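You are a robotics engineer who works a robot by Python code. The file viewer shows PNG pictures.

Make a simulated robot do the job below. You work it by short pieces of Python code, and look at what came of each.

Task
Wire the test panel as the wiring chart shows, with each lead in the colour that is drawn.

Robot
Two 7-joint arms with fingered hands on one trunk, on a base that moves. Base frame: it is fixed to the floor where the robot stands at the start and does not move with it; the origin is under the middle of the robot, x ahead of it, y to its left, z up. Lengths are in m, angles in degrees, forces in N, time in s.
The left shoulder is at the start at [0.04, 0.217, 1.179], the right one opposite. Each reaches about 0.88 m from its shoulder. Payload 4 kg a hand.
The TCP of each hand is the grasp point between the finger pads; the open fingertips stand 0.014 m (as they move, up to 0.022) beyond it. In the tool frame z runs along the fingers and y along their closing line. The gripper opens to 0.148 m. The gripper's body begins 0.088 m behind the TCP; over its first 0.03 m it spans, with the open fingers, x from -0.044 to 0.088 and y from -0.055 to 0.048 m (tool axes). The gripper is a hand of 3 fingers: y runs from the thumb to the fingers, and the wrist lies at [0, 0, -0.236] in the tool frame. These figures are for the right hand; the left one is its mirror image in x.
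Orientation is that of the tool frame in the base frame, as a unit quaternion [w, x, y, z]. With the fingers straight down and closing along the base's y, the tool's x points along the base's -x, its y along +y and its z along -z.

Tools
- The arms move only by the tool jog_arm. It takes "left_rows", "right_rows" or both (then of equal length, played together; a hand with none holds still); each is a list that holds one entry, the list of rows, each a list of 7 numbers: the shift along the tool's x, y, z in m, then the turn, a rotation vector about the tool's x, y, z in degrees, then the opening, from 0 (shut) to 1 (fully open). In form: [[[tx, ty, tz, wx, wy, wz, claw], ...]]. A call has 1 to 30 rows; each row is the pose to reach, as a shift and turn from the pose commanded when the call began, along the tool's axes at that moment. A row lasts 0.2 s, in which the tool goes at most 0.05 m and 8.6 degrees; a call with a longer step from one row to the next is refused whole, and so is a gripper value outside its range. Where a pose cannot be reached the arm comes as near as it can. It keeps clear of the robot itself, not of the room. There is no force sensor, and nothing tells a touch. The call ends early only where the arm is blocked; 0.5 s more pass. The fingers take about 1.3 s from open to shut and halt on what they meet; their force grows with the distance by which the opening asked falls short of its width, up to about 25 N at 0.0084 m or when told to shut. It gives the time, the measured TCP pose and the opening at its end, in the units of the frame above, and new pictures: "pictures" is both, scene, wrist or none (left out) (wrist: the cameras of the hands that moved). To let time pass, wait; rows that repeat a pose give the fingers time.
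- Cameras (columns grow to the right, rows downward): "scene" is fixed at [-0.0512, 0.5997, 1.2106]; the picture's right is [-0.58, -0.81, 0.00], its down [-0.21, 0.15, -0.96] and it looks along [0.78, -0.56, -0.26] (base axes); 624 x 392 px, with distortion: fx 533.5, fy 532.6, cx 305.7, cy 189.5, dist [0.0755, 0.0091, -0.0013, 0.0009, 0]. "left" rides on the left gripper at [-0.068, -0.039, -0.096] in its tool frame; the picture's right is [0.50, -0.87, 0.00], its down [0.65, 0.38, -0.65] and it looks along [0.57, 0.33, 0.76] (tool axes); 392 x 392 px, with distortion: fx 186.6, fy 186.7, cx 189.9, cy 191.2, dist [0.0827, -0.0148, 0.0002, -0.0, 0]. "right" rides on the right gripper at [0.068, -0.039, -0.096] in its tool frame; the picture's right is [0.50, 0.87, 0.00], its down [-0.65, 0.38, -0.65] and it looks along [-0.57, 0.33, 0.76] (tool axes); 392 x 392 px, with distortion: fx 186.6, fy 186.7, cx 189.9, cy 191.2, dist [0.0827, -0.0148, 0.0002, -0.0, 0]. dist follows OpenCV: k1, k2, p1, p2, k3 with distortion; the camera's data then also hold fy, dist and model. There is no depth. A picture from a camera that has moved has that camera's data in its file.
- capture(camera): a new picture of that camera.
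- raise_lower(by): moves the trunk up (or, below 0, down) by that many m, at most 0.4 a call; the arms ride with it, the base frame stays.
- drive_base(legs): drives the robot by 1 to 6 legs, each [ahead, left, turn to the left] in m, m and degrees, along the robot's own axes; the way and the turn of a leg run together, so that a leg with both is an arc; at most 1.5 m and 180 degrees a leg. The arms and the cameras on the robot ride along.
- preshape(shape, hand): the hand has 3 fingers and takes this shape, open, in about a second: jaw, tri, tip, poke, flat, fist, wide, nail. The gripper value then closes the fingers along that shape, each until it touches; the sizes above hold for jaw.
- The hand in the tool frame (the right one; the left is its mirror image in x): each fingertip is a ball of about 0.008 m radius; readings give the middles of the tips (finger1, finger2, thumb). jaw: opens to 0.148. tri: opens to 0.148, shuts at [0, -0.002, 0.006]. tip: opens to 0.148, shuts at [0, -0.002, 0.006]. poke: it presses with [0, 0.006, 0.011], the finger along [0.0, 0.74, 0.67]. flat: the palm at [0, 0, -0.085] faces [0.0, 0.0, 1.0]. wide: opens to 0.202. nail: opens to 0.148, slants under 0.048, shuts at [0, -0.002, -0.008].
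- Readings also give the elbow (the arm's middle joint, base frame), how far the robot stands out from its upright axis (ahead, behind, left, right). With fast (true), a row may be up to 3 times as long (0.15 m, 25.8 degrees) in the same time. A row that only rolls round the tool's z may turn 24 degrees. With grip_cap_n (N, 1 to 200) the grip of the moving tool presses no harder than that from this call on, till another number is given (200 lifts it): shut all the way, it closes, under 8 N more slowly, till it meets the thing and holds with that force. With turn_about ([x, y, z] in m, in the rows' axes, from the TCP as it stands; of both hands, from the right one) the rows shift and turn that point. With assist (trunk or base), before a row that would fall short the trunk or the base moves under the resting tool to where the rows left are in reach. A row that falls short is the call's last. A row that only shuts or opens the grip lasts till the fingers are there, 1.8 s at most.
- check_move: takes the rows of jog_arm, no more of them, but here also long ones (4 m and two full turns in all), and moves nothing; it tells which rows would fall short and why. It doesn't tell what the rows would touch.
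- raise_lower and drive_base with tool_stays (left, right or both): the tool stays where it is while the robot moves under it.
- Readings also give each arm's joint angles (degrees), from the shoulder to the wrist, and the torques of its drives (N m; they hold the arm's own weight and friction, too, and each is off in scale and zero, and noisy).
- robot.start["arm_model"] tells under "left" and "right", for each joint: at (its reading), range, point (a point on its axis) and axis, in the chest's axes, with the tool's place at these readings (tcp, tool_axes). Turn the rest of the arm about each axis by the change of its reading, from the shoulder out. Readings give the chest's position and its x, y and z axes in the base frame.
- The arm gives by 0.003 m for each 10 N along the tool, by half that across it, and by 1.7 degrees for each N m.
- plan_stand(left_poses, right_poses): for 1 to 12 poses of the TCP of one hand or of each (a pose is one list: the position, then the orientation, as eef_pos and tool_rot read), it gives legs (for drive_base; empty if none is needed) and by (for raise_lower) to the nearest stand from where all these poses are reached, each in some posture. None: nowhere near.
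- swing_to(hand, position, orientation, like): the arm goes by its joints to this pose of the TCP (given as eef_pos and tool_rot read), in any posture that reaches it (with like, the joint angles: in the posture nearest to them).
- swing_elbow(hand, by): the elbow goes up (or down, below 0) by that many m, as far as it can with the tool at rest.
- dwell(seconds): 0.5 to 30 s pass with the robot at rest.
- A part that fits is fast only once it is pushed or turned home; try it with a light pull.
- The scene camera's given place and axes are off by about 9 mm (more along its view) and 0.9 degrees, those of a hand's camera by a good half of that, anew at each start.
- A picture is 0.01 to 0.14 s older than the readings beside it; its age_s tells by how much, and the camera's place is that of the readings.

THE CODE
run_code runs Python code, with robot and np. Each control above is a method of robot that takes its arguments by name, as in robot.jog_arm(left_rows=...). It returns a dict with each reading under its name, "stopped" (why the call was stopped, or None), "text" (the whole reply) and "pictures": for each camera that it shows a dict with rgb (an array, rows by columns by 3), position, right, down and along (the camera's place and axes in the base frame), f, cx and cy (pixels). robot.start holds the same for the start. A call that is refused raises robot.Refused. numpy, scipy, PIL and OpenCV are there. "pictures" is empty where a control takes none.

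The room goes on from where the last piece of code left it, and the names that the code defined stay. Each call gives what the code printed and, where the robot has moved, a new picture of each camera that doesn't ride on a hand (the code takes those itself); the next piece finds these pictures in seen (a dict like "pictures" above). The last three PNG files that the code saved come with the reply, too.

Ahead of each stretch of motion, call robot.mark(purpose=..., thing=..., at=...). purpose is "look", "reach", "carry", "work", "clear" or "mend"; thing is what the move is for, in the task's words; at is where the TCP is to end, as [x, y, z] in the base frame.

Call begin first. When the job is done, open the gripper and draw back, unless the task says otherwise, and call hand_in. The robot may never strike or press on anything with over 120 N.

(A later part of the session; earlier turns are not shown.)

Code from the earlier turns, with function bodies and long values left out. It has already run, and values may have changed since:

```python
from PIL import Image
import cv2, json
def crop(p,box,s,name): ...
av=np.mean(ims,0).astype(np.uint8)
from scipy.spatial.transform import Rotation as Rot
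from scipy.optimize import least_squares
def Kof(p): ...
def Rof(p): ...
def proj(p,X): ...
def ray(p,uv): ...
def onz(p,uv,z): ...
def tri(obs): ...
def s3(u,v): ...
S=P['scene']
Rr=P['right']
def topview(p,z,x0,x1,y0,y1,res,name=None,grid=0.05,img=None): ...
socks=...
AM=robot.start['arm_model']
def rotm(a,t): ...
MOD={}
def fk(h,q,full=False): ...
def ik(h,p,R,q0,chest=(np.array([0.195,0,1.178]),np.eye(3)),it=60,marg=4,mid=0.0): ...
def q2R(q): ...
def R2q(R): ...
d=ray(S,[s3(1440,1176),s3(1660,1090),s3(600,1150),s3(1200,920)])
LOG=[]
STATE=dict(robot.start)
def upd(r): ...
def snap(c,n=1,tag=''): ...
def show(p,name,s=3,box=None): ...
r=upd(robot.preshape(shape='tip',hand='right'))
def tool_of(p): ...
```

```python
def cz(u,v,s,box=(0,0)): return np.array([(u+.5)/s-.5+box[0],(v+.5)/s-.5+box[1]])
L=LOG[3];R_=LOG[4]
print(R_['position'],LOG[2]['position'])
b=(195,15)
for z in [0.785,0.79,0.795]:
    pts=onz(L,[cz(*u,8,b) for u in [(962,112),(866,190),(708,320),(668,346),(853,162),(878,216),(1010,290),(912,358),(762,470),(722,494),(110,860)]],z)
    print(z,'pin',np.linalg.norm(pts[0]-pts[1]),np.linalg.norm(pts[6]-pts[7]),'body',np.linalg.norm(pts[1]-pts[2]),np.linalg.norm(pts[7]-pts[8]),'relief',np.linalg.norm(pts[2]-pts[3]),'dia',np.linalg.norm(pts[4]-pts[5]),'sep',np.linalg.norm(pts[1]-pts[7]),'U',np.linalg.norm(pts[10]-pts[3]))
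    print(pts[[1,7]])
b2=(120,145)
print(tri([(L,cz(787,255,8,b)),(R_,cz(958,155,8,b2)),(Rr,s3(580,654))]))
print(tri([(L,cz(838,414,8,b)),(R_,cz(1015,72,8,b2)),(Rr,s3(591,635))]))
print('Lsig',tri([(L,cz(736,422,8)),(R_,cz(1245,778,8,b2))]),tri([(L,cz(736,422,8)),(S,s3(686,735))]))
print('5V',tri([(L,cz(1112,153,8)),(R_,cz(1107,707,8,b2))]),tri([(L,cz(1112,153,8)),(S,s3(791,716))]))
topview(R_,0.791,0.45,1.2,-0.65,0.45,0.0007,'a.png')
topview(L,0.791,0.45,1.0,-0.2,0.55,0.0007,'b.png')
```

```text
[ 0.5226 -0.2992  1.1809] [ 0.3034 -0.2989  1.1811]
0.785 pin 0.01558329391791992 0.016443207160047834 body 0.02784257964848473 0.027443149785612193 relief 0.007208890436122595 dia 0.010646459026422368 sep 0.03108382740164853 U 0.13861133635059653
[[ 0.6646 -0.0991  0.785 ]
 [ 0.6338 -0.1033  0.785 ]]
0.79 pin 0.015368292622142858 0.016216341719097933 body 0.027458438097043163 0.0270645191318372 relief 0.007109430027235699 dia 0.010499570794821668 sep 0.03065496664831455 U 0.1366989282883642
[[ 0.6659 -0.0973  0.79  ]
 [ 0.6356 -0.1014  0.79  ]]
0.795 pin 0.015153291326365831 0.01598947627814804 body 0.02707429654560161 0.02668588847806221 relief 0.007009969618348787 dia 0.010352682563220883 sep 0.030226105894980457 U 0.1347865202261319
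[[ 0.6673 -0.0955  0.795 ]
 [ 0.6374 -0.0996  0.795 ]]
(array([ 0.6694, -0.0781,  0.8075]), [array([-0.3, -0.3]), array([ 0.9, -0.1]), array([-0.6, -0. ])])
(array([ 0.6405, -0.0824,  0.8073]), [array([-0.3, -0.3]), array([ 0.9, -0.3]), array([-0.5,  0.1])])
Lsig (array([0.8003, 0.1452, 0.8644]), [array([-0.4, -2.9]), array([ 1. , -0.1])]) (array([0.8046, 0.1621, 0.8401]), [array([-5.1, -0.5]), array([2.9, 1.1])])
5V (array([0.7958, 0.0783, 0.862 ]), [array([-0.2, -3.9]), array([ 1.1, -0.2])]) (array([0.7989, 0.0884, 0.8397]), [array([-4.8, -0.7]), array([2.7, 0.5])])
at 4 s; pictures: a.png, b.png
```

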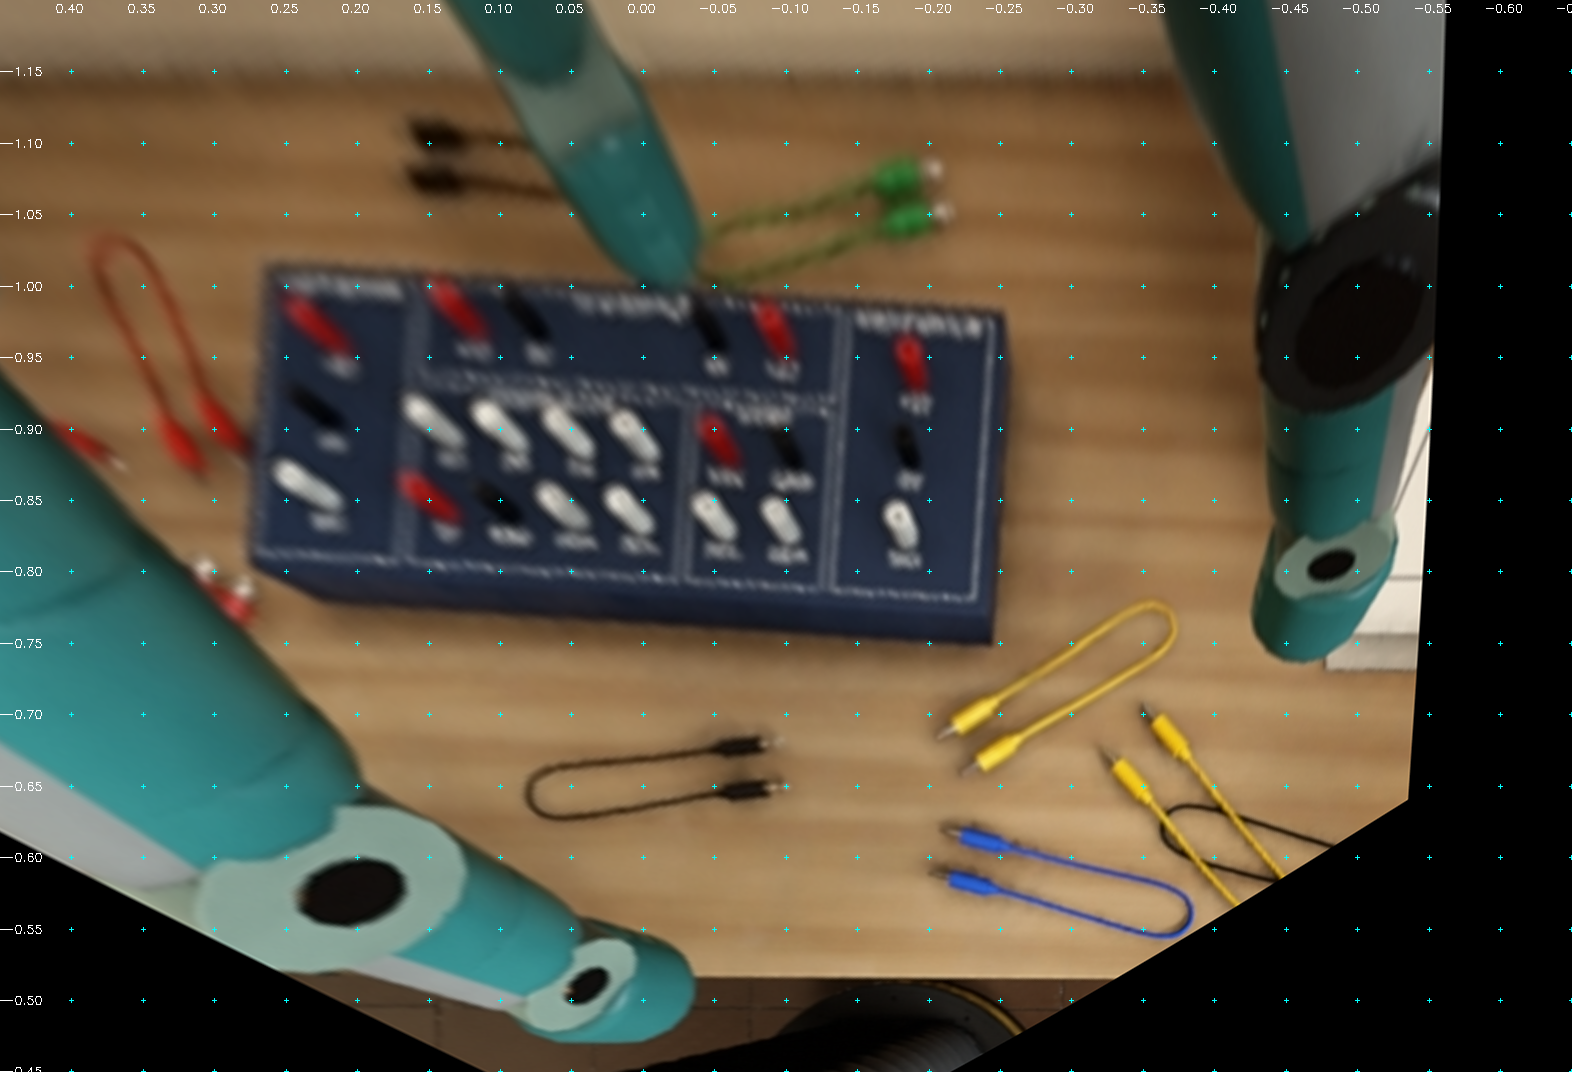

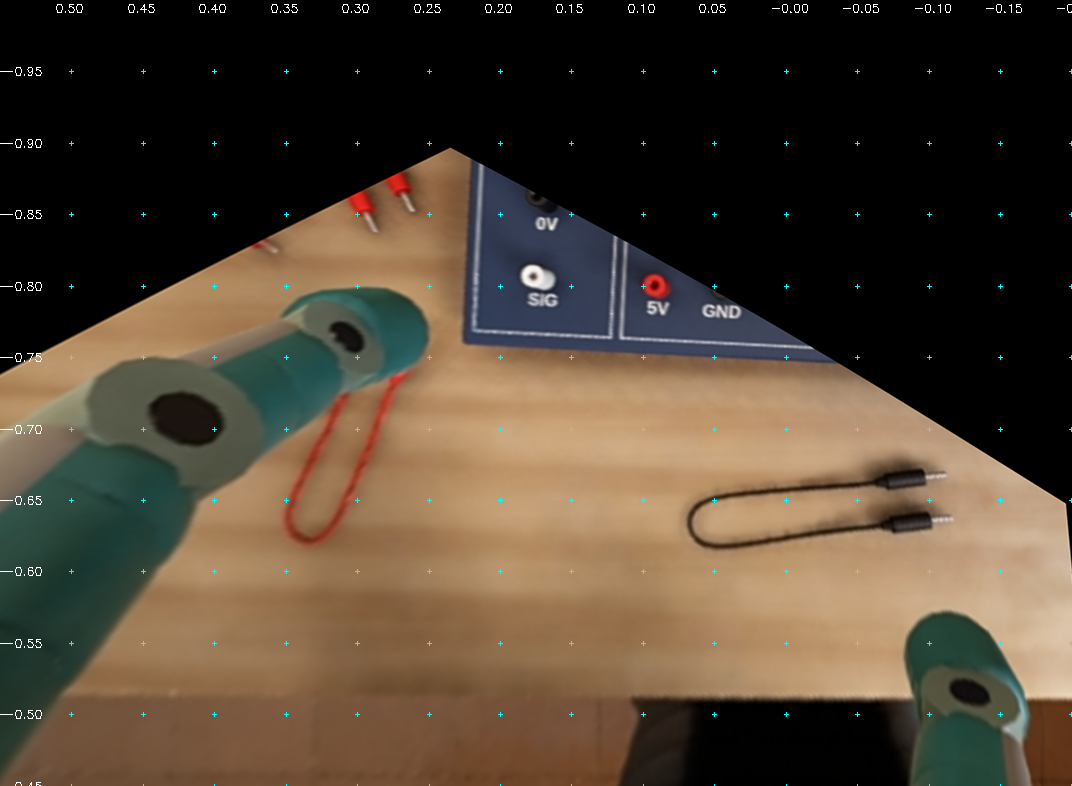

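```python
from scipy.spatial.transform import Slerp
Z=np.array([0,0,1.])
def unit(v): v=np.array(v,float); return v/np.linalg.norm(v)
def hd(a): return np.array([np.cos(np.radians(a)),np.sin(np.radians(a)),0])
def Rz(a): return Rot.from_euler('z',a,degrees=True).as_matrix()
def R_pick(head,th):
    a=hd(head); s,c=np.sin(np.radians(th)),np.cos(np.radians(th))
    z=s*a-c*Z; y=-(c*a+s*Z); return np.c_[np.cross(y,z),y,z]
def R_lean(ldir,ph,roll=0):
    l=hd(ldir); s,c=np.sin(np.radians(ph)),np.cos(np.radians(ph))
    z=-c*Z-s*l; y=-(-s*Z+c*l); return np.c_[np.cross(y,z),y,z]@Rz(roll)
def chest():
    R=np.array(STATE['chest axes']).T; u,s,vt=np.linalg.svd(R); return np.array(STATE['chest position']),u@vt
def meas(h): return np.array(STATE[h+'_eef_pos']),q2R(STATE[h+'_tool_rot'])
def qnow(h): return np.array(STATE[h+'_joint angles'])
CMD={h:meas(h) for h in ['left','right']}; GRIP={'left':1.0,'right':1.0}
def plan(start,g0,wps,vp=0.04,vr=8.0,n=None,smooth=True):
    """wps: list of (p,R,g); returns list of (p,R,g) rows with eased timing and rounded corners"""
    K=[(np.array(start[0]),start[1],g0)]
    for p,R,g in wps: K.append((K[-1][0] if p is None else np.array(p,float),K[-1][1] if R is None else R,K[-1][2] if g is None else g))
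    d=[max(np.linalg.norm(b[0]-a[0])/vp,np.degrees(Rot.from_matrix(a[1].T@b[1]).magnitude())/vr,abs(b[2]-a[2])/0.14,1e-3) for a,b in zip(K,K[1:])]
    s=np.r_[0,np.cumsum(d)]; T=s[-1]
    if n is None: n=int(np.ceil(T+(1.6 if T>1.5 else 0.0))); n=max(n,1)
    v=np.minimum(1,np.minimum((np.arange(n)+0.8)/1.8,(n-np.arange(n)-0.3)/1.8)); u=np.cumsum(v)/v.sum()*T; u=np.clip(u,0,T)
    sl=Slerp(s,Rot.from_matrix([k[1] for k in K])); Pp=np.array([k[0] for k in K]); G=[k[2] for k in K]
    f=lambda x: np.array([np.interp(x,s,Pp[:,i]) for i in range(3)])
    out=[]
    for x in u:
        w=min(0.9,x,T-x) if smooth else 0
        p=(f(x-w)+f(x-w/2)+f(x)+f(x+w/2)+f(x+w))/5
        out.append((p,sl(x).as_matrix(),float(np.interp(x,s,G))))
    return out
def torows(start,seq):
    p0,R0=start
    return [[float(v) for v in np.r_[R0.T@(p-p0),np.degrees(Rot.from_matrix(R0.T@R).as_rotvec()),np.clip(g,0,1)]] for p,R,g in seq]
def simq(h,seq,q0=None,ch=None,mid=2.0):
    q=qnow(h) if q0 is None else np.array(q0); ch=ch or chest(); out=[];worst=0
    for p,R,g in seq:
        q,ep,er=ik(h,p,R,q,ch,it=25,mid=mid); out.append(q); worst=max(worst,ep*1000+er*4)
    return np.array(out),worst
for h in ['left','right']:
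    p,R=fk(h,qnow(h)); cp,cR=chest(); print(h,cp+cR@p,meas(h)[0])
Rp=R_pick(-22,50)
seq=plan(CMD['left'],1,[([0.70,0.32,0.90],Rp,0.3),([0.755,0.305,0.805],Rp,0.15)])
qs,w=simq('left',seq); print(len(seq),w); print(qs[::3].round(0)); print(qs[-1].round(0))
print(robot.check_move(left_rows=[torows(CMD['left'],seq)])['text'])
for ld in [180,150,120]:
    s2=plan(seq[-1][:2],0,[([0.74,0.30,0.95],Rp,0),([0.68,0.15,1.08],R_lean(90,35),0),([0.70,0.1,1.08],R_lean(ld,35),0),([0.90,0.16,0.87],None,0)])
    q2,w=simq('left',s2,qs[-1]); print(ld,len(s2),w); print(q2[::6].round(0)); print(q2[-1].round(0))
```

```text
left [0.6939 0.0726 1.0544] [0.6966 0.0714 1.0521]
right [ 0.5869 -0.2578  1.0866] [ 0.5911 -0.2587  1.0836]
15 0.006543382220831832
[[ 106.   26.  -94.  101. -110.  107.  -47.]
 [  99.   45.  -93.  117. -116.   90.  -24.]
 [  86.   63.  -87.  127. -128.   74.   -4.]
 [  62.   76.  -78.  129. -144.   52.   20.]
 [  38.   72.  -64.  119. -159.   40.   36.]]
[  30.   63.  -56.  110. -158.   39.   27.]
every row is in reach
left fingertips at the last pose, as now bent (base frame): [[0.762, 0.38, 0.77], [0.709, 0.248, 0.77], [0.809, 0.284, 0.865]]
180 41 268.68056481268593
[[  29.   64.  -52.  112. -156.   42.   24.]
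 [  53.   66.  -50.  128. -146.   82.   32.]
 [  82.   57.  -68.  119. -126.  100.   68.]
 [  90.   52.  -72.  109. -101.   97.  104.]
 [  90.   53.  -70.  122. -111.   86.  166.]
 [  76.   30.  -48.  133. -160.  151.  168.]
 [  59.   30.  -49.  116. -160.  125.  168.]]
[  51.   23.  -45.   91. -160.   98.  168.]
150 37 65.17326211511937
[[  29.   64.  -52.  112. -156.   42.   24.]
 [  53.   66.  -50.  128. -146.   82.   32.]
 [  82.   57.  -68.  119. -126.  100.   68.]
 [  90.   52.  -72.  109. -101.   97.  105.]
 [  90.   51.  -70.  122. -112.   86.  168.]
 [  62.   33.  -44.  119. -160.  123.  168.]
 [  55.   28.  -47.   80. -153.   84.  162.]]
[  55.   28.  -47.   80. -153.   84.  162.]
120 33 0.004477849320864537
[[  29.   64.  -52.  112. -156.   42.   24.]
 [  53.   65.  -50.  128. -146.   83.   32.]
 [  82.   57.  -68.  119. -126.  100.   69.]
 [  90.   52.  -72.  108. -101.   97.  105.]
 [  88.   47.  -71.  118. -114.   85.  167.]
 [  73.   37.  -74.   77. -109.   71.  134.]]
[  72.   31.  -76.   61. -103.   68.  123.]
at 4 s; pictures: scene
```

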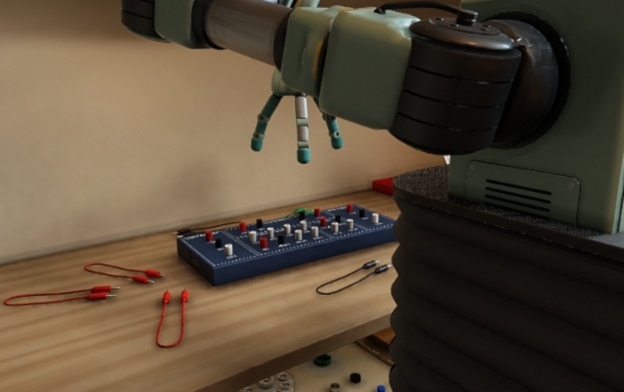

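```python
def run(seqs,check=True,verbose=True,**kw):
    """seqs: {hand:[(p,R,g)..]}; plays them (split in calls of 30 rows)"""
    n=max(len(s) for s in seqs.values())
    seqs={h:list(s)+[s[-1]]*(n-len(s)) for h,s in seqs.items()}
    k=int(np.ceil(n/30)); cuts=[int(round(i*n/k)) for i in range(k+1)]
    for a,b in zip(cuts,cuts[1:]):
        args={h+'_rows':[torows(CMD[h],s[a:b])] for h,s in seqs.items()}
        if check:
            t=robot.check_move(**args)['text']
            if not t.startswith('every row is in reach'):
                print('CHECK:',t); raise RuntimeError('not in reach')
        r=upd(robot.jog_arm(**args,**kw))
        for h,s in seqs.items():
            CMD[h]=(s[b-1][0].copy(),s[b-1][1].copy()); GRIP[h]=s[b-1][2]
        if r['stopped']:
            print('STOPPED',r['stopped'],r['text'])
            for h in seqs: CMD[h]=meas(h)
            raise RuntimeError('stopped')
    if verbose:
        for h in seqs: rep(h)
    return r
def rep(h):
    p,R=meas(h); print(h,'t',STATE['t'],'pos',p,'err mm',((p-CMD[h][0])*1000).round(1),'deg',np.degrees(Rot.from_matrix(R@CMD[h][1].T).as_rotvec()).round(1),'gap',STATE[h+'_finger_gap'],'\n   q',STATE[h+'_joint angles'],'tips',STATE[h+'_fingertips'])
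def mk(w,**kw):
    ns=[len(plan(CMD[h],GRIP[h],x,**kw)) for h,x in w.items()]
    return {h:plan(CMD[h],GRIP[h],x,**{**kw,'n':max(ns)}) for h,x in w.items()}
def go(w,vp=0.04,vr=8.0,smooth=True,**kw): return run(mk(w,vp=vp,vr=vr,smooth=smooth),**kw)
for roll in [0,120,-120]:
    Rw=R_lean(220,30,roll)
    s=plan(CMD['right'],1,[([0.72,-0.12,0.98],Rw,0.35),([0.91,0.08,0.87],None,None)])
    q,w=simq('right',s); print(roll,len(s),w,q[len(s)//2].round(0),q[-1].round(0),'cam dir',Rw@[0.068,-0.039,0])
```

```text
0 17 1.192580613420997 [  60.   33.  -49.  119. -158.  117.  168.] [  71.   -2.  -67.   49. -145.   76.  165.] cam dir [-0.0696  0.0304 -0.0195]
120 31 659.5961046694392 [  49.   29.  -16.  121. -160.  160.  168.] [  25.  -19.    2.  106. -160.   93.  168.] cam dir [0.0521 0.0435 0.0392]
-120 19 0.0011796938090599225 [  92.   46.  -90.  123. -130.   81.   81.] [  82.   -0.  -96.   49. -115.   59.   57.] cam dir [ 0.0174 -0.0738 -0.0197]
at 4 s; pictures: none, as the robot has not moved
```

```python
Rp=R_pick(-22,50); Rw=R_lean(220,30,-120)
robot.mark(purpose='reach',thing='red lead',at=[0.715,0.32,0.885])
go({'left':[([0.715,0.32,0.885],Rp,0.3)],'right':[([0.72,-0.12,0.98],Rw,0.35)]})
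for c in ['left','right']: show(snap(c,4,'pre1'),c+'.png')
show(snap('scene',4,'pre1'),'scene.png',4,(0,120,420,392))
```

```text
left t 8.0 pos [0.7153 0.3206 0.8849] err mm [ 0.3  0.6 -0.1] deg [ 0.1 -0.2 -0.1] gap 0.0442 
   q [46.2, 77.8, -69.8, 124.8, -157.0, 40.4, 37.5] tips [[-0.0265, 0.0154, 0.0053], [0.0258, 0.0155, 0.0057], [0.0002, -0.0301, 0.0054]]
right t 8.0 pos [ 0.718  -0.1196  0.9819] err mm [-2.   0.4  1.9] deg [ 0.1  0.  -0.1] gap 0.0505 
   q [78.4, 44.9, -72.7, 123.8, -138.0, 93.1, 69.6] tips [[0.0285, 0.0171, 0.0054], [-0.029, 0.0176, 0.0062], [-0.0001, -0.034, 0.0065]]
at 8 s; pictures: scene, left.png, right.png, scene.png
```

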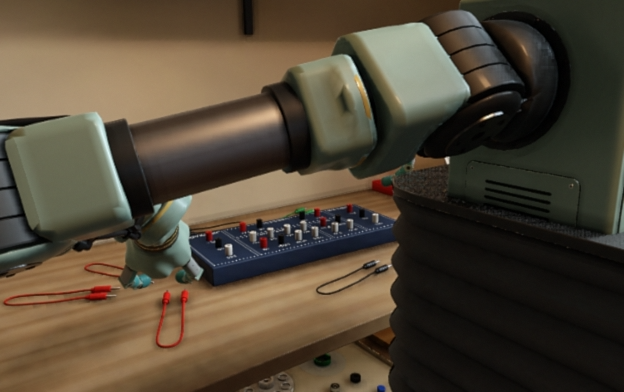

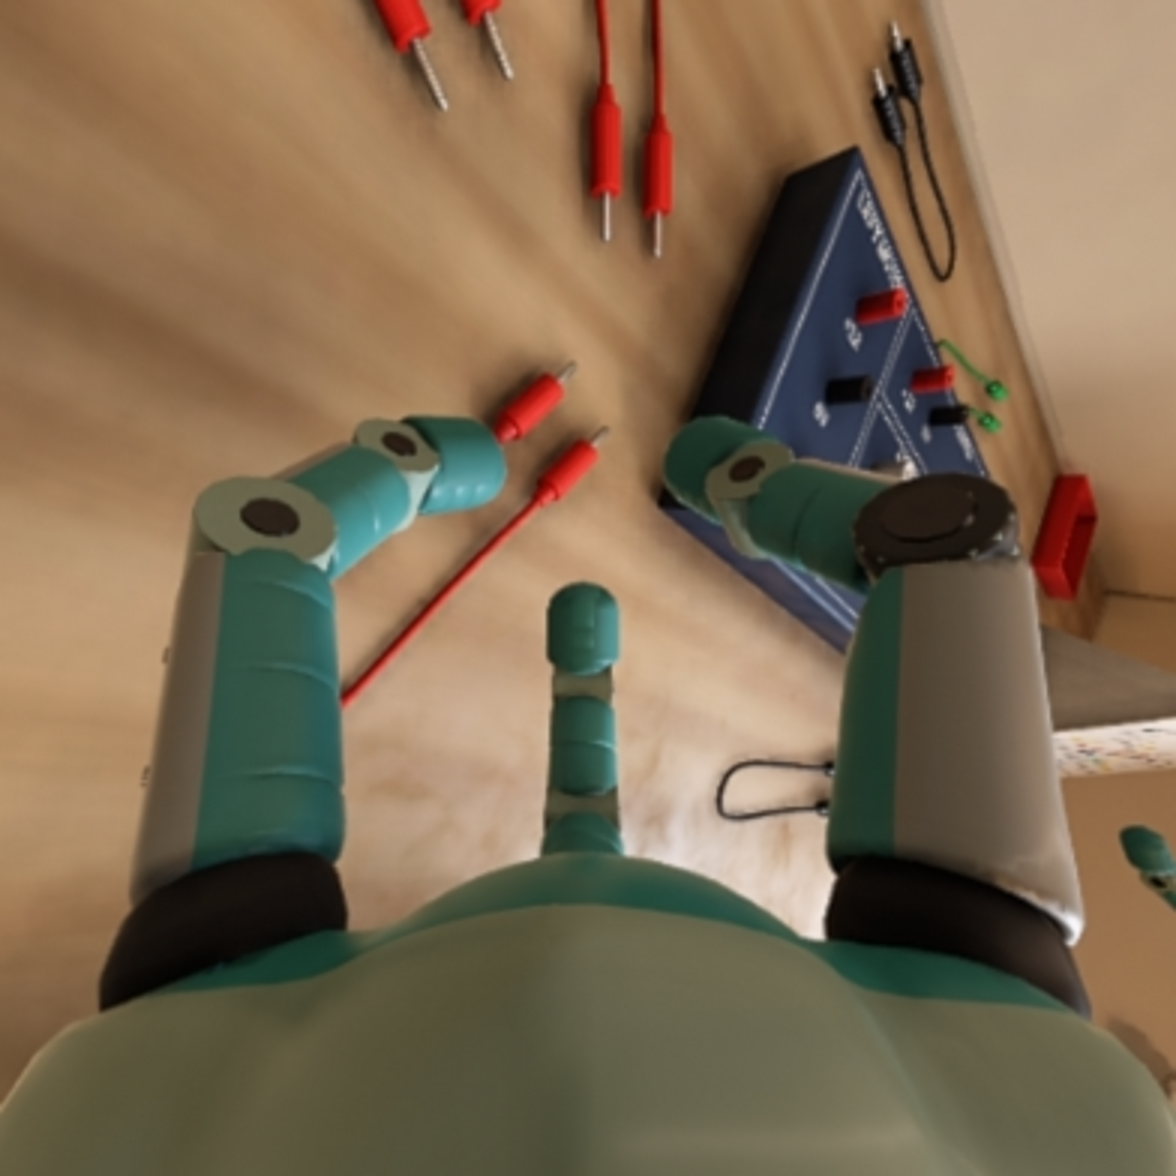

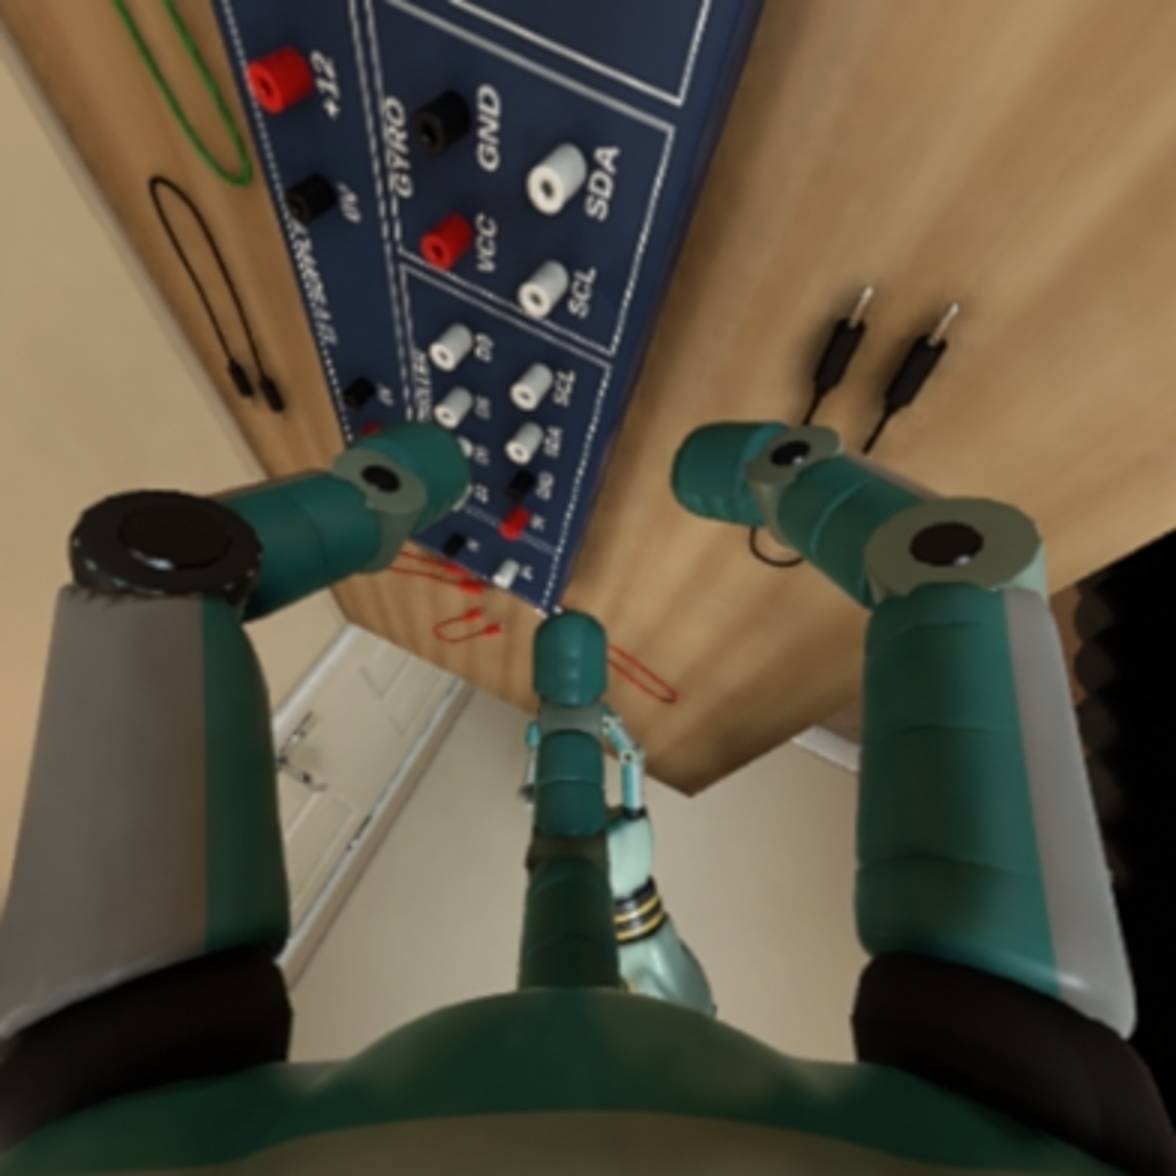

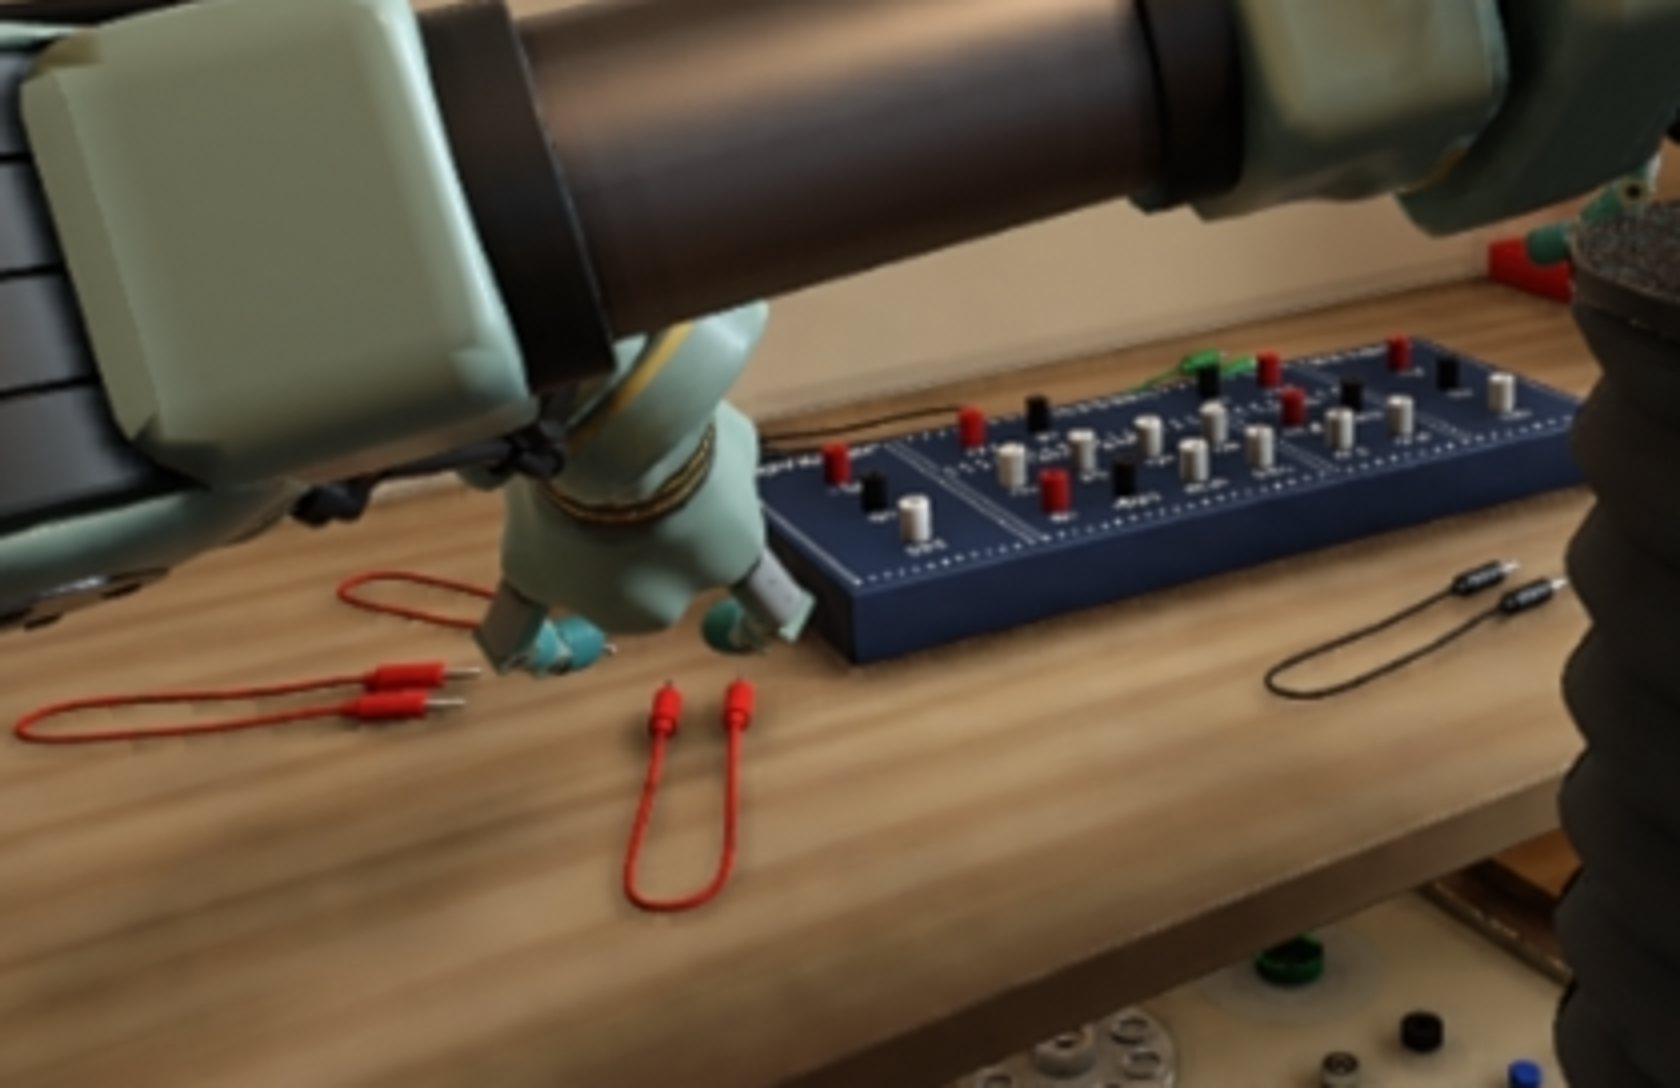

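```python
def gshow(p,name,s,box,step=10,marks=None):
    im=np.array(Image.fromarray(p['rgb']).crop(box).resize(((box[2]-box[0])*s,(box[3]-box[1])*s),Image.BICUBIC))
    for u in range((box[0]//step+1)*step,box[2],step):
        x=int((u-box[0]+.5)*s); cv2.line(im,(x,0),(x,6),(255,255,0),1); cv2.putText(im,str(u),(x-12,18),0,0.4,(255,255,0),1)
    for v in range((box[1]//step+1)*step,box[3],step):
        y=int((v-box[1]+.5)*s); cv2.line(im,(0,y),(6,y),(255,255,0),1); cv2.putText(im,str(v),(8,y+4),0,0.4,(255,255,0),1)
    for m in (marks or []):
        x,y=(m[0]-box[0]+.5)*s,(m[1]-box[1]+.5)*s
        if abs(x)<1e4 and abs(y)<1e4:
            cv2.drawMarker(im,(int(x),int(y)),(0,255,255),0,7,1)
            if len(m)>2: cv2.putText(im,m[2],(int(x)+5,int(y)-5),0,0.4,(0,255,255),1)
    if name: Image.fromarray(im).save(name)
    return im
print([(p['id'],p['cam'],p['tag']) for p in LOG])
gshow(LOG[6],'a.png',7,(115,0,345,185))
gshow(LOG[7],'b.png',7,(70,0,240,215))
gshow(LOG[7],'c.png',10,(255,85,335,155))
```

```text
[(0, 'scene', 'start'), (1, 'left', 'start'), (2, 'right', 'start'), (3, 'left', 'driven'), (4, 'right', 'driven'), (5, 'scene', 'driven'), (6, 'left', 'pre1'), (7, 'right', 'pre1'), (8, 'scene', 'pre1')]
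at 8 s; pictures: a.png, b.png, c.png
```

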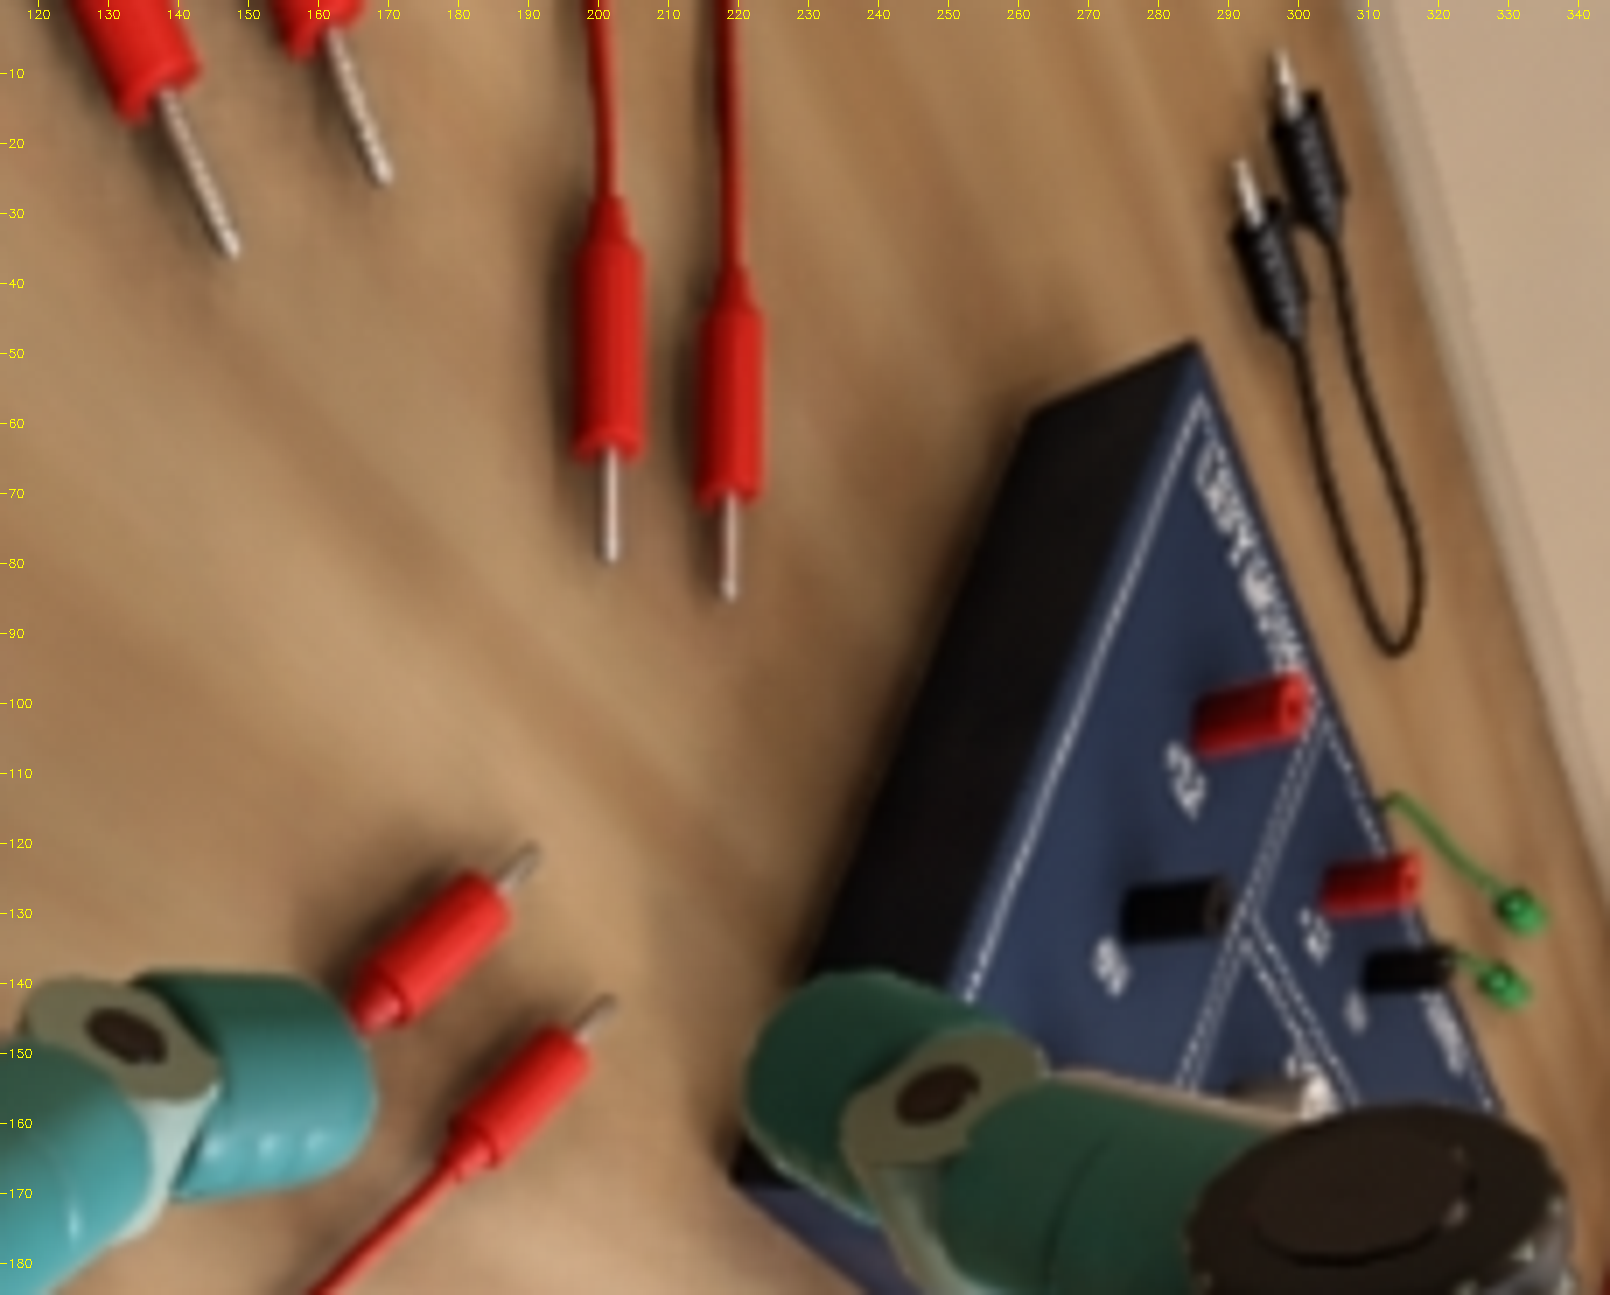

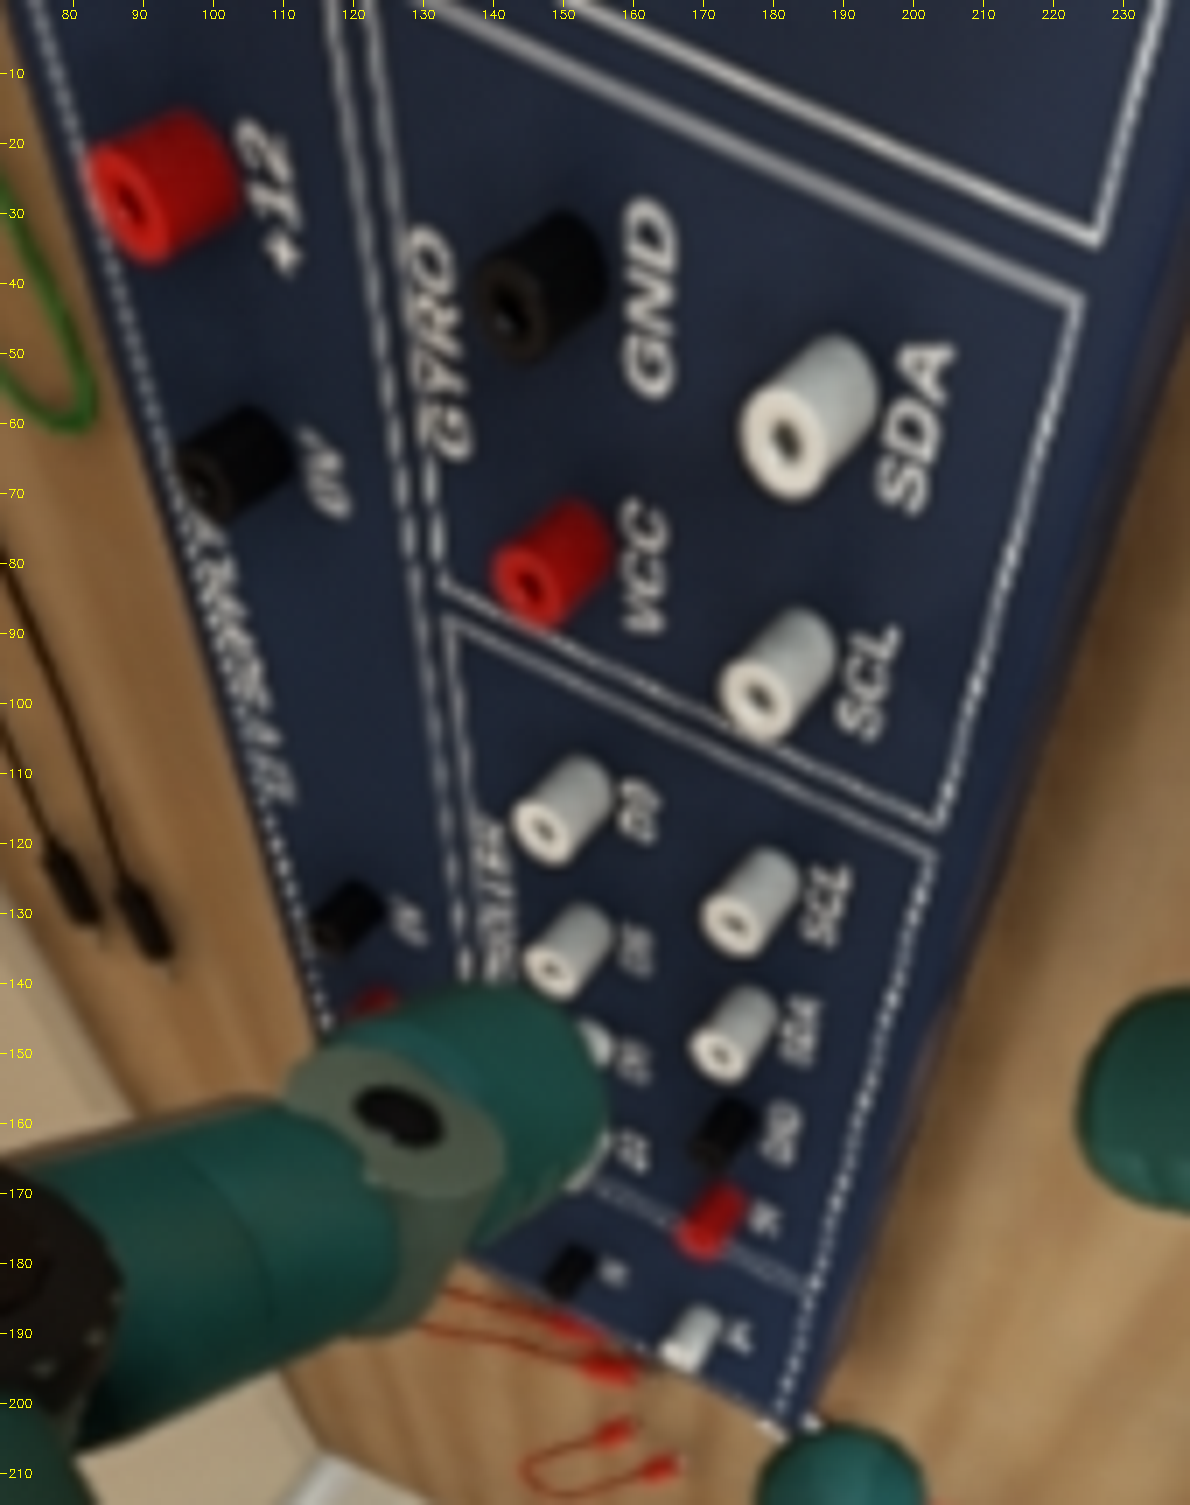

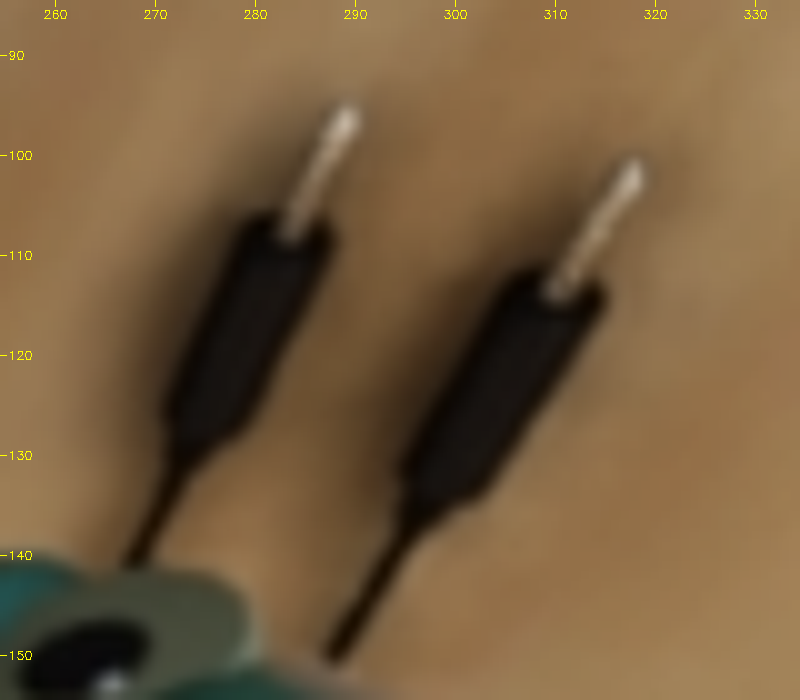

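```python
OBS=[]
def add(i,s,box,d,sig=0.5):
    for k,v in d.items(): OBS.append((i,k,cz(v[0],v[1],s,box),sig))
add(0,7,(165,190),dict(L12=(309,293),L0=(375,343),Lsig=(445,386),S12L=(546,231),S0L=(660,208),S12R=(1065,133),D3=(616,294),D5=(738,269),D6=(854,245),D9=(968,220),GND=(812,314),SDA=(934,286),SCL=(1049,261),gV=(1107,197),gG=(1211,177),gSCL=(1189,232),gSDA=(1296,209),R12=(1293,103),R0=(1379,135),Rsig=(1473,169),
  pFLt=(340,543),pFLb=(341,675),pBLt=(83,342),pBLb=(88,455),pFRt=(1680,232),pFRb=(1680,335),t_b1A=(1498,496),t_b1B=(1584,527),**{'5V':(691,340)}),0.6)
add(0,8,(0,250),dict(t_r3A=(962,300),t_r3B=(928,364),t_r2A=(1323,206),t_r2B=(1233,260)))
add(3,8,(0,0),dict(Lsig=(736,422),L0=(455,15),lLFL=(750,746),lLFR=(1119,500),lCFL=(1149,484),pFLt=(764,808),t_r2A=(206,417),t_r2B=(206,582),t_r3B=(73,833),**{'5V':(1112,153)}))
add(3,8,(195,15),dict(t_b1A=(962,108),t_b1B=(1012,287),t_f1A=(866,190),t_f1B=(912,358)))
add(4,8,(120,145),dict(Rsig=(406,370),R12=(254,558),gSDA=(614,465),gSCL=(718,514),gV=(636,596),S12R=(452,672),SCL=(843,577),SDA=(935,622),D9=(757,648),D6=(845,688),D5=(932,730),D3=(1014,768),Lsig=(1245,780),L12=(1053,893),S12L=(869,845),
  pFRb=(338,85),pBRt=(63,542),pBLt=(1047,936),pFLt=(1411,722),lRFR=(332,182),lRFL=(594,319),lGFR=(617,331),lGFL=(829,441),**{'5V':(1107,706)}))
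add(2,6,(70,120),dict(pFRb=(362,556),pBRt=(213,796),pBLt=(868,995),pFLt=(1058,882),Rsig=(401,725),lRFR=(354,622)),0.7)
add(7,7,(70,0),dict(S12R=(129,205),gG=(509,310),gV=(529,585),gSDA=(787,441),gSCL=(759,697),D9=(543,832),D6=(552,971),SCL=(736,924),SDA=(720,1055),Lsig=(683,1356),S0R=(198,490),lRFL=(1097,241),lGFR=(1079,299),lGFL=(936,826),lCFR=(931,853),lGBL=(443,587),lCBR=(449,619),**{'5V':(702,1240)}),0.35)
add(7,10,(255,85),dict(t_b1A=(350,108),t_b1B=(636,162),t_f1A=(288,236),t_f1B=(556,294)))
add(6,7,(115,0),dict(L12=(1293,707),L0=(1218,908),S12L=(1410,881),pBLt=(1195,340),pBLb=(1029,412),pFLb=(730,1182),lLBL=(1201,399),t_r2A=(731,601),t_r2B=(611,562),t_r3A=(387,185),t_r3B=(236,256)),0.4)
SOCK=list(socks)
CAL={c:np.zeros(6) for c in ['scene','left','right']}; LM={}; HZ=dict(sock=0.84,top=0.822,tab=0.787,pin=0.792); DP={}
def zclass(k):
    if k in SOCK: return 'sock'
    if k.startswith('t_'): return 'pin'
    if k[0]=='l' or (k[0]=='p' and k[-1]=='t'): return 'top'
    return 'tab'
def calib(p,cal=None,dp=None):
    c=CAL[p['cam']] if cal is None else cal
    R=Rof(p); pos=p['position']+R@c[:3]; R=R@Rot.from_rotvec(c[3:]).as_matrix()
    if dp is not None: pos=pos+dp[:3]; R=Rot.from_rotvec(dp[3:]).as_matrix()@R
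    q=dict(p); q['position']=pos; q['right'],q['down'],q['along']=R.T; return q
def C(p): return calib(p,None,DP.get(p['id']))
FOBS=[]  # (pic, tip index, uv, sig)
def BA(verbose=True,sp=0.0006,sr=0.0015):
    names=sorted({o[1] for o in OBS}); ids=sorted({o[0] for o in OBS if LOG[o[0]]['cam']!='scene'}); cams=['scene','left','right']; hz=list(HZ)
    for k in names:
        if k not in LM:
            o=[o for o in OBS if o[1]==k][-1]; LM[k]=onz(calib(LOG[o[0]]),o[2],HZ[zclass(k)])[0]
    x0=np.r_[np.concatenate([CAL[c] for c in cams]),[HZ[k] for k in hz],np.concatenate([LM[k][:2] for k in names]),np.concatenate([DP.get(i,np.zeros(6)) for i in ids])]
    byp={}
    for o in OBS: byp.setdefault(o[0],[]).append(o)
    def unpack(x):
        cal={c:x[6*i:6*i+6] for i,c in enumerate(cams)}; H=dict(zip(hz,x[18:22])); n=22
        lm={k:np.r_[x[n+2*i:n+2*i+2],H[zclass(k)]] for i,k in enumerate(names)}; n+=2*len(names)
        dp={i:x[n+6*j:n+6*j+6] for j,i in enumerate(ids)}; return cal,H,lm,dp
    def f(x,det=False):
        cal,H,lm,dp=unpack(x); r=[];D=[]
        for i,os_ in byp.items():
            p=calib(LOG[i],cal[LOG[i]['cam']],dp.get(i))
            e=proj(p,[lm[o[1]] for o in os_])-np.array([o[2] for o in os_])
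            r.append((e/np.array([o[3] for o in os_])[:,None]).ravel()); D+= [(i,o[1],ee) for o,ee in zip(os_,e)]
        if det: return D
        for i in ids: r.append(dp[i]/np.r_[[sp]*3,[sr]*3])
        for c in cams: r.append(cal[c]/np.r_[[0.01]*3,[0.03]*3])
        r.append([(H['pin']-H['tab']-0.0052)/0.0003])
        return np.concatenate(r)
    s=least_squares(f,x0,x_scale=1e-3,loss='soft_l1',f_scale=2.0)
    cal,H,lm,dp=unpack(s.x); CAL.update(cal); HZ.update(H); LM.update(lm); DP.update(dp)
    sd=np.sqrt(np.diag(np.linalg.inv(s.jac.T@s.jac)))
    if verbose:
        print('cost',s.cost,len(s.fun))
        for i,c in enumerate(cams): print(c,(cal[c][:3]*1000).round(1),np.degrees(cal[c][3:]).round(2),'sd',(sd[6*i:6*i+3]*1000).round(1),np.degrees(sd[6*i+3:6*i+6]).round(2))
        print({k:round(v,4) for k,v in H.items()},sd[18:22])
        for i in ids: print(i,(dp[i][:3]*1000).round(1),np.degrees(dp[i][3:]).round(2),end=' | ')
        print(); print([(i,k,e.round(1)) for i,k,e in f(s.x,True) if np.abs(e).max()>1.0])
BA()
for k in SOCK:
    if k in LM: print(k,LM[k])
for k in LM:
    if k not in SOCK: print(k,LM[k])
```

```text
cost 18.557593257141782 269
scene [4.3 3.8 5.2] [0.82 0.16 0.73] sd [6.5 5.  4.1] [0.23 0.34 0.16]
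left [-0.8  3.7 -7. ] [-0.19 -1.41  0.06] sd [2.6 2.6 2.8] [0.41 0.29 0.27]
right [ 1.6 -1.1 -2.7] [0.12 0.21 0.03] sd [1.9 2.2 2.8] [0.19 0.21 0.28]
{'sock': np.float64(0.8541), 'top': np.float64(0.8359), 'tab': np.float64(0.7979), 'pin': np.float64(0.8028)} [0.0027 0.0027 0.0028 0.0027]
2 [-0.1  0.1 -0.1] [0.01 0.04 0.02] | 3 [ 0.  -0.1  0. ] [ 0.   -0.01  0.01] | 4 [0.1 0.  0.1] [-0.01 -0.02  0.  ] | 6 [-0.   0.  -0.1] [ 0.01 -0.   -0.02] | 7 [ 0.1 -0.   0.1] [ 0.02  0.   -0.02] | 
[(0, 'pFLb', array([1.1, 0.6]))]
L12 [0.9026 0.1532 0.8541]
L0 [0.8542 0.1566 0.8541]
Lsig [0.8067 0.1595 0.8541]
S12L [0.9122 0.0696 0.8541]
S0L [0.9096 0.0302 0.8541]
S0R [ 0.905  -0.0787  0.8541]
S12R [ 0.9004 -0.1203  0.8541]
D3 [0.8453 0.0839 0.8541]
D5 [0.8428 0.0439 0.8541]
D6 [0.8403 0.0039 0.8541]
D9 [ 0.8379 -0.0358  0.8541]
5V [0.7998 0.087  0.8541]
GND [0.7971 0.0476 0.8541]
SDA [0.7953 0.007  0.8541]
SCL [ 0.7924 -0.0333  0.8541]
gV [ 0.8345 -0.0872  0.8541]
gG [ 0.8323 -0.1268  0.8541]
gSCL [ 0.7894 -0.0843  0.8541]
gSDA [ 0.7867 -0.1241  0.8541]
R12 [ 0.8802 -0.2028  0.8541]
R0 [ 0.832  -0.1981  0.8541]
Rsig [ 0.7846 -0.1961  0.8541]
lCBR [ 0.8678 -0.0603  0.8359]
lCFL [0.7688 0.1125 0.8359]
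lCFR [ 0.759  -0.0532  0.8359]
lGBL [ 0.8679 -0.0665  0.8359]
lGFL [ 0.759  -0.0596  0.8359]
lGFR [ 0.7532 -0.1434  0.8359]
lLBL [0.9484 0.1933 0.8359]
lLFL [0.7756 0.2054 0.8359]
lLFR [0.7697 0.1185 0.8359]
lRFL [ 0.7524 -0.1497  0.8359]
lRFR [ 0.7474 -0.238   0.8359]
pBLb [0.9589 0.1991 0.7979]
pBLt [0.9539 0.2017 0.8359]
pBRt [ 0.9233 -0.2561  0.8359]
pFLb [0.7686 0.2099 0.7979]
pFLt [0.7671 0.2114 0.8359]
pFRb [ 0.7414 -0.2445  0.7979]
pFRt [ 0.7386 -0.2417  0.8359]
t_b1A [ 0.6724 -0.1024  0.8028]
t_b1B [ 0.6425 -0.1063  0.8028]
t_f1A [ 0.6704 -0.0871  0.8028]
t_f1B [ 0.6406 -0.0906  0.8028]
t_r2A [0.8603 0.265  0.8028]
t_r2B [0.8463 0.2922 0.8028]
t_r3A [0.8598 0.3481 0.8028]
t_r3B [0.8337 0.363  0.8028]
at 8 s; pictures: none, as the robot has not moved
```

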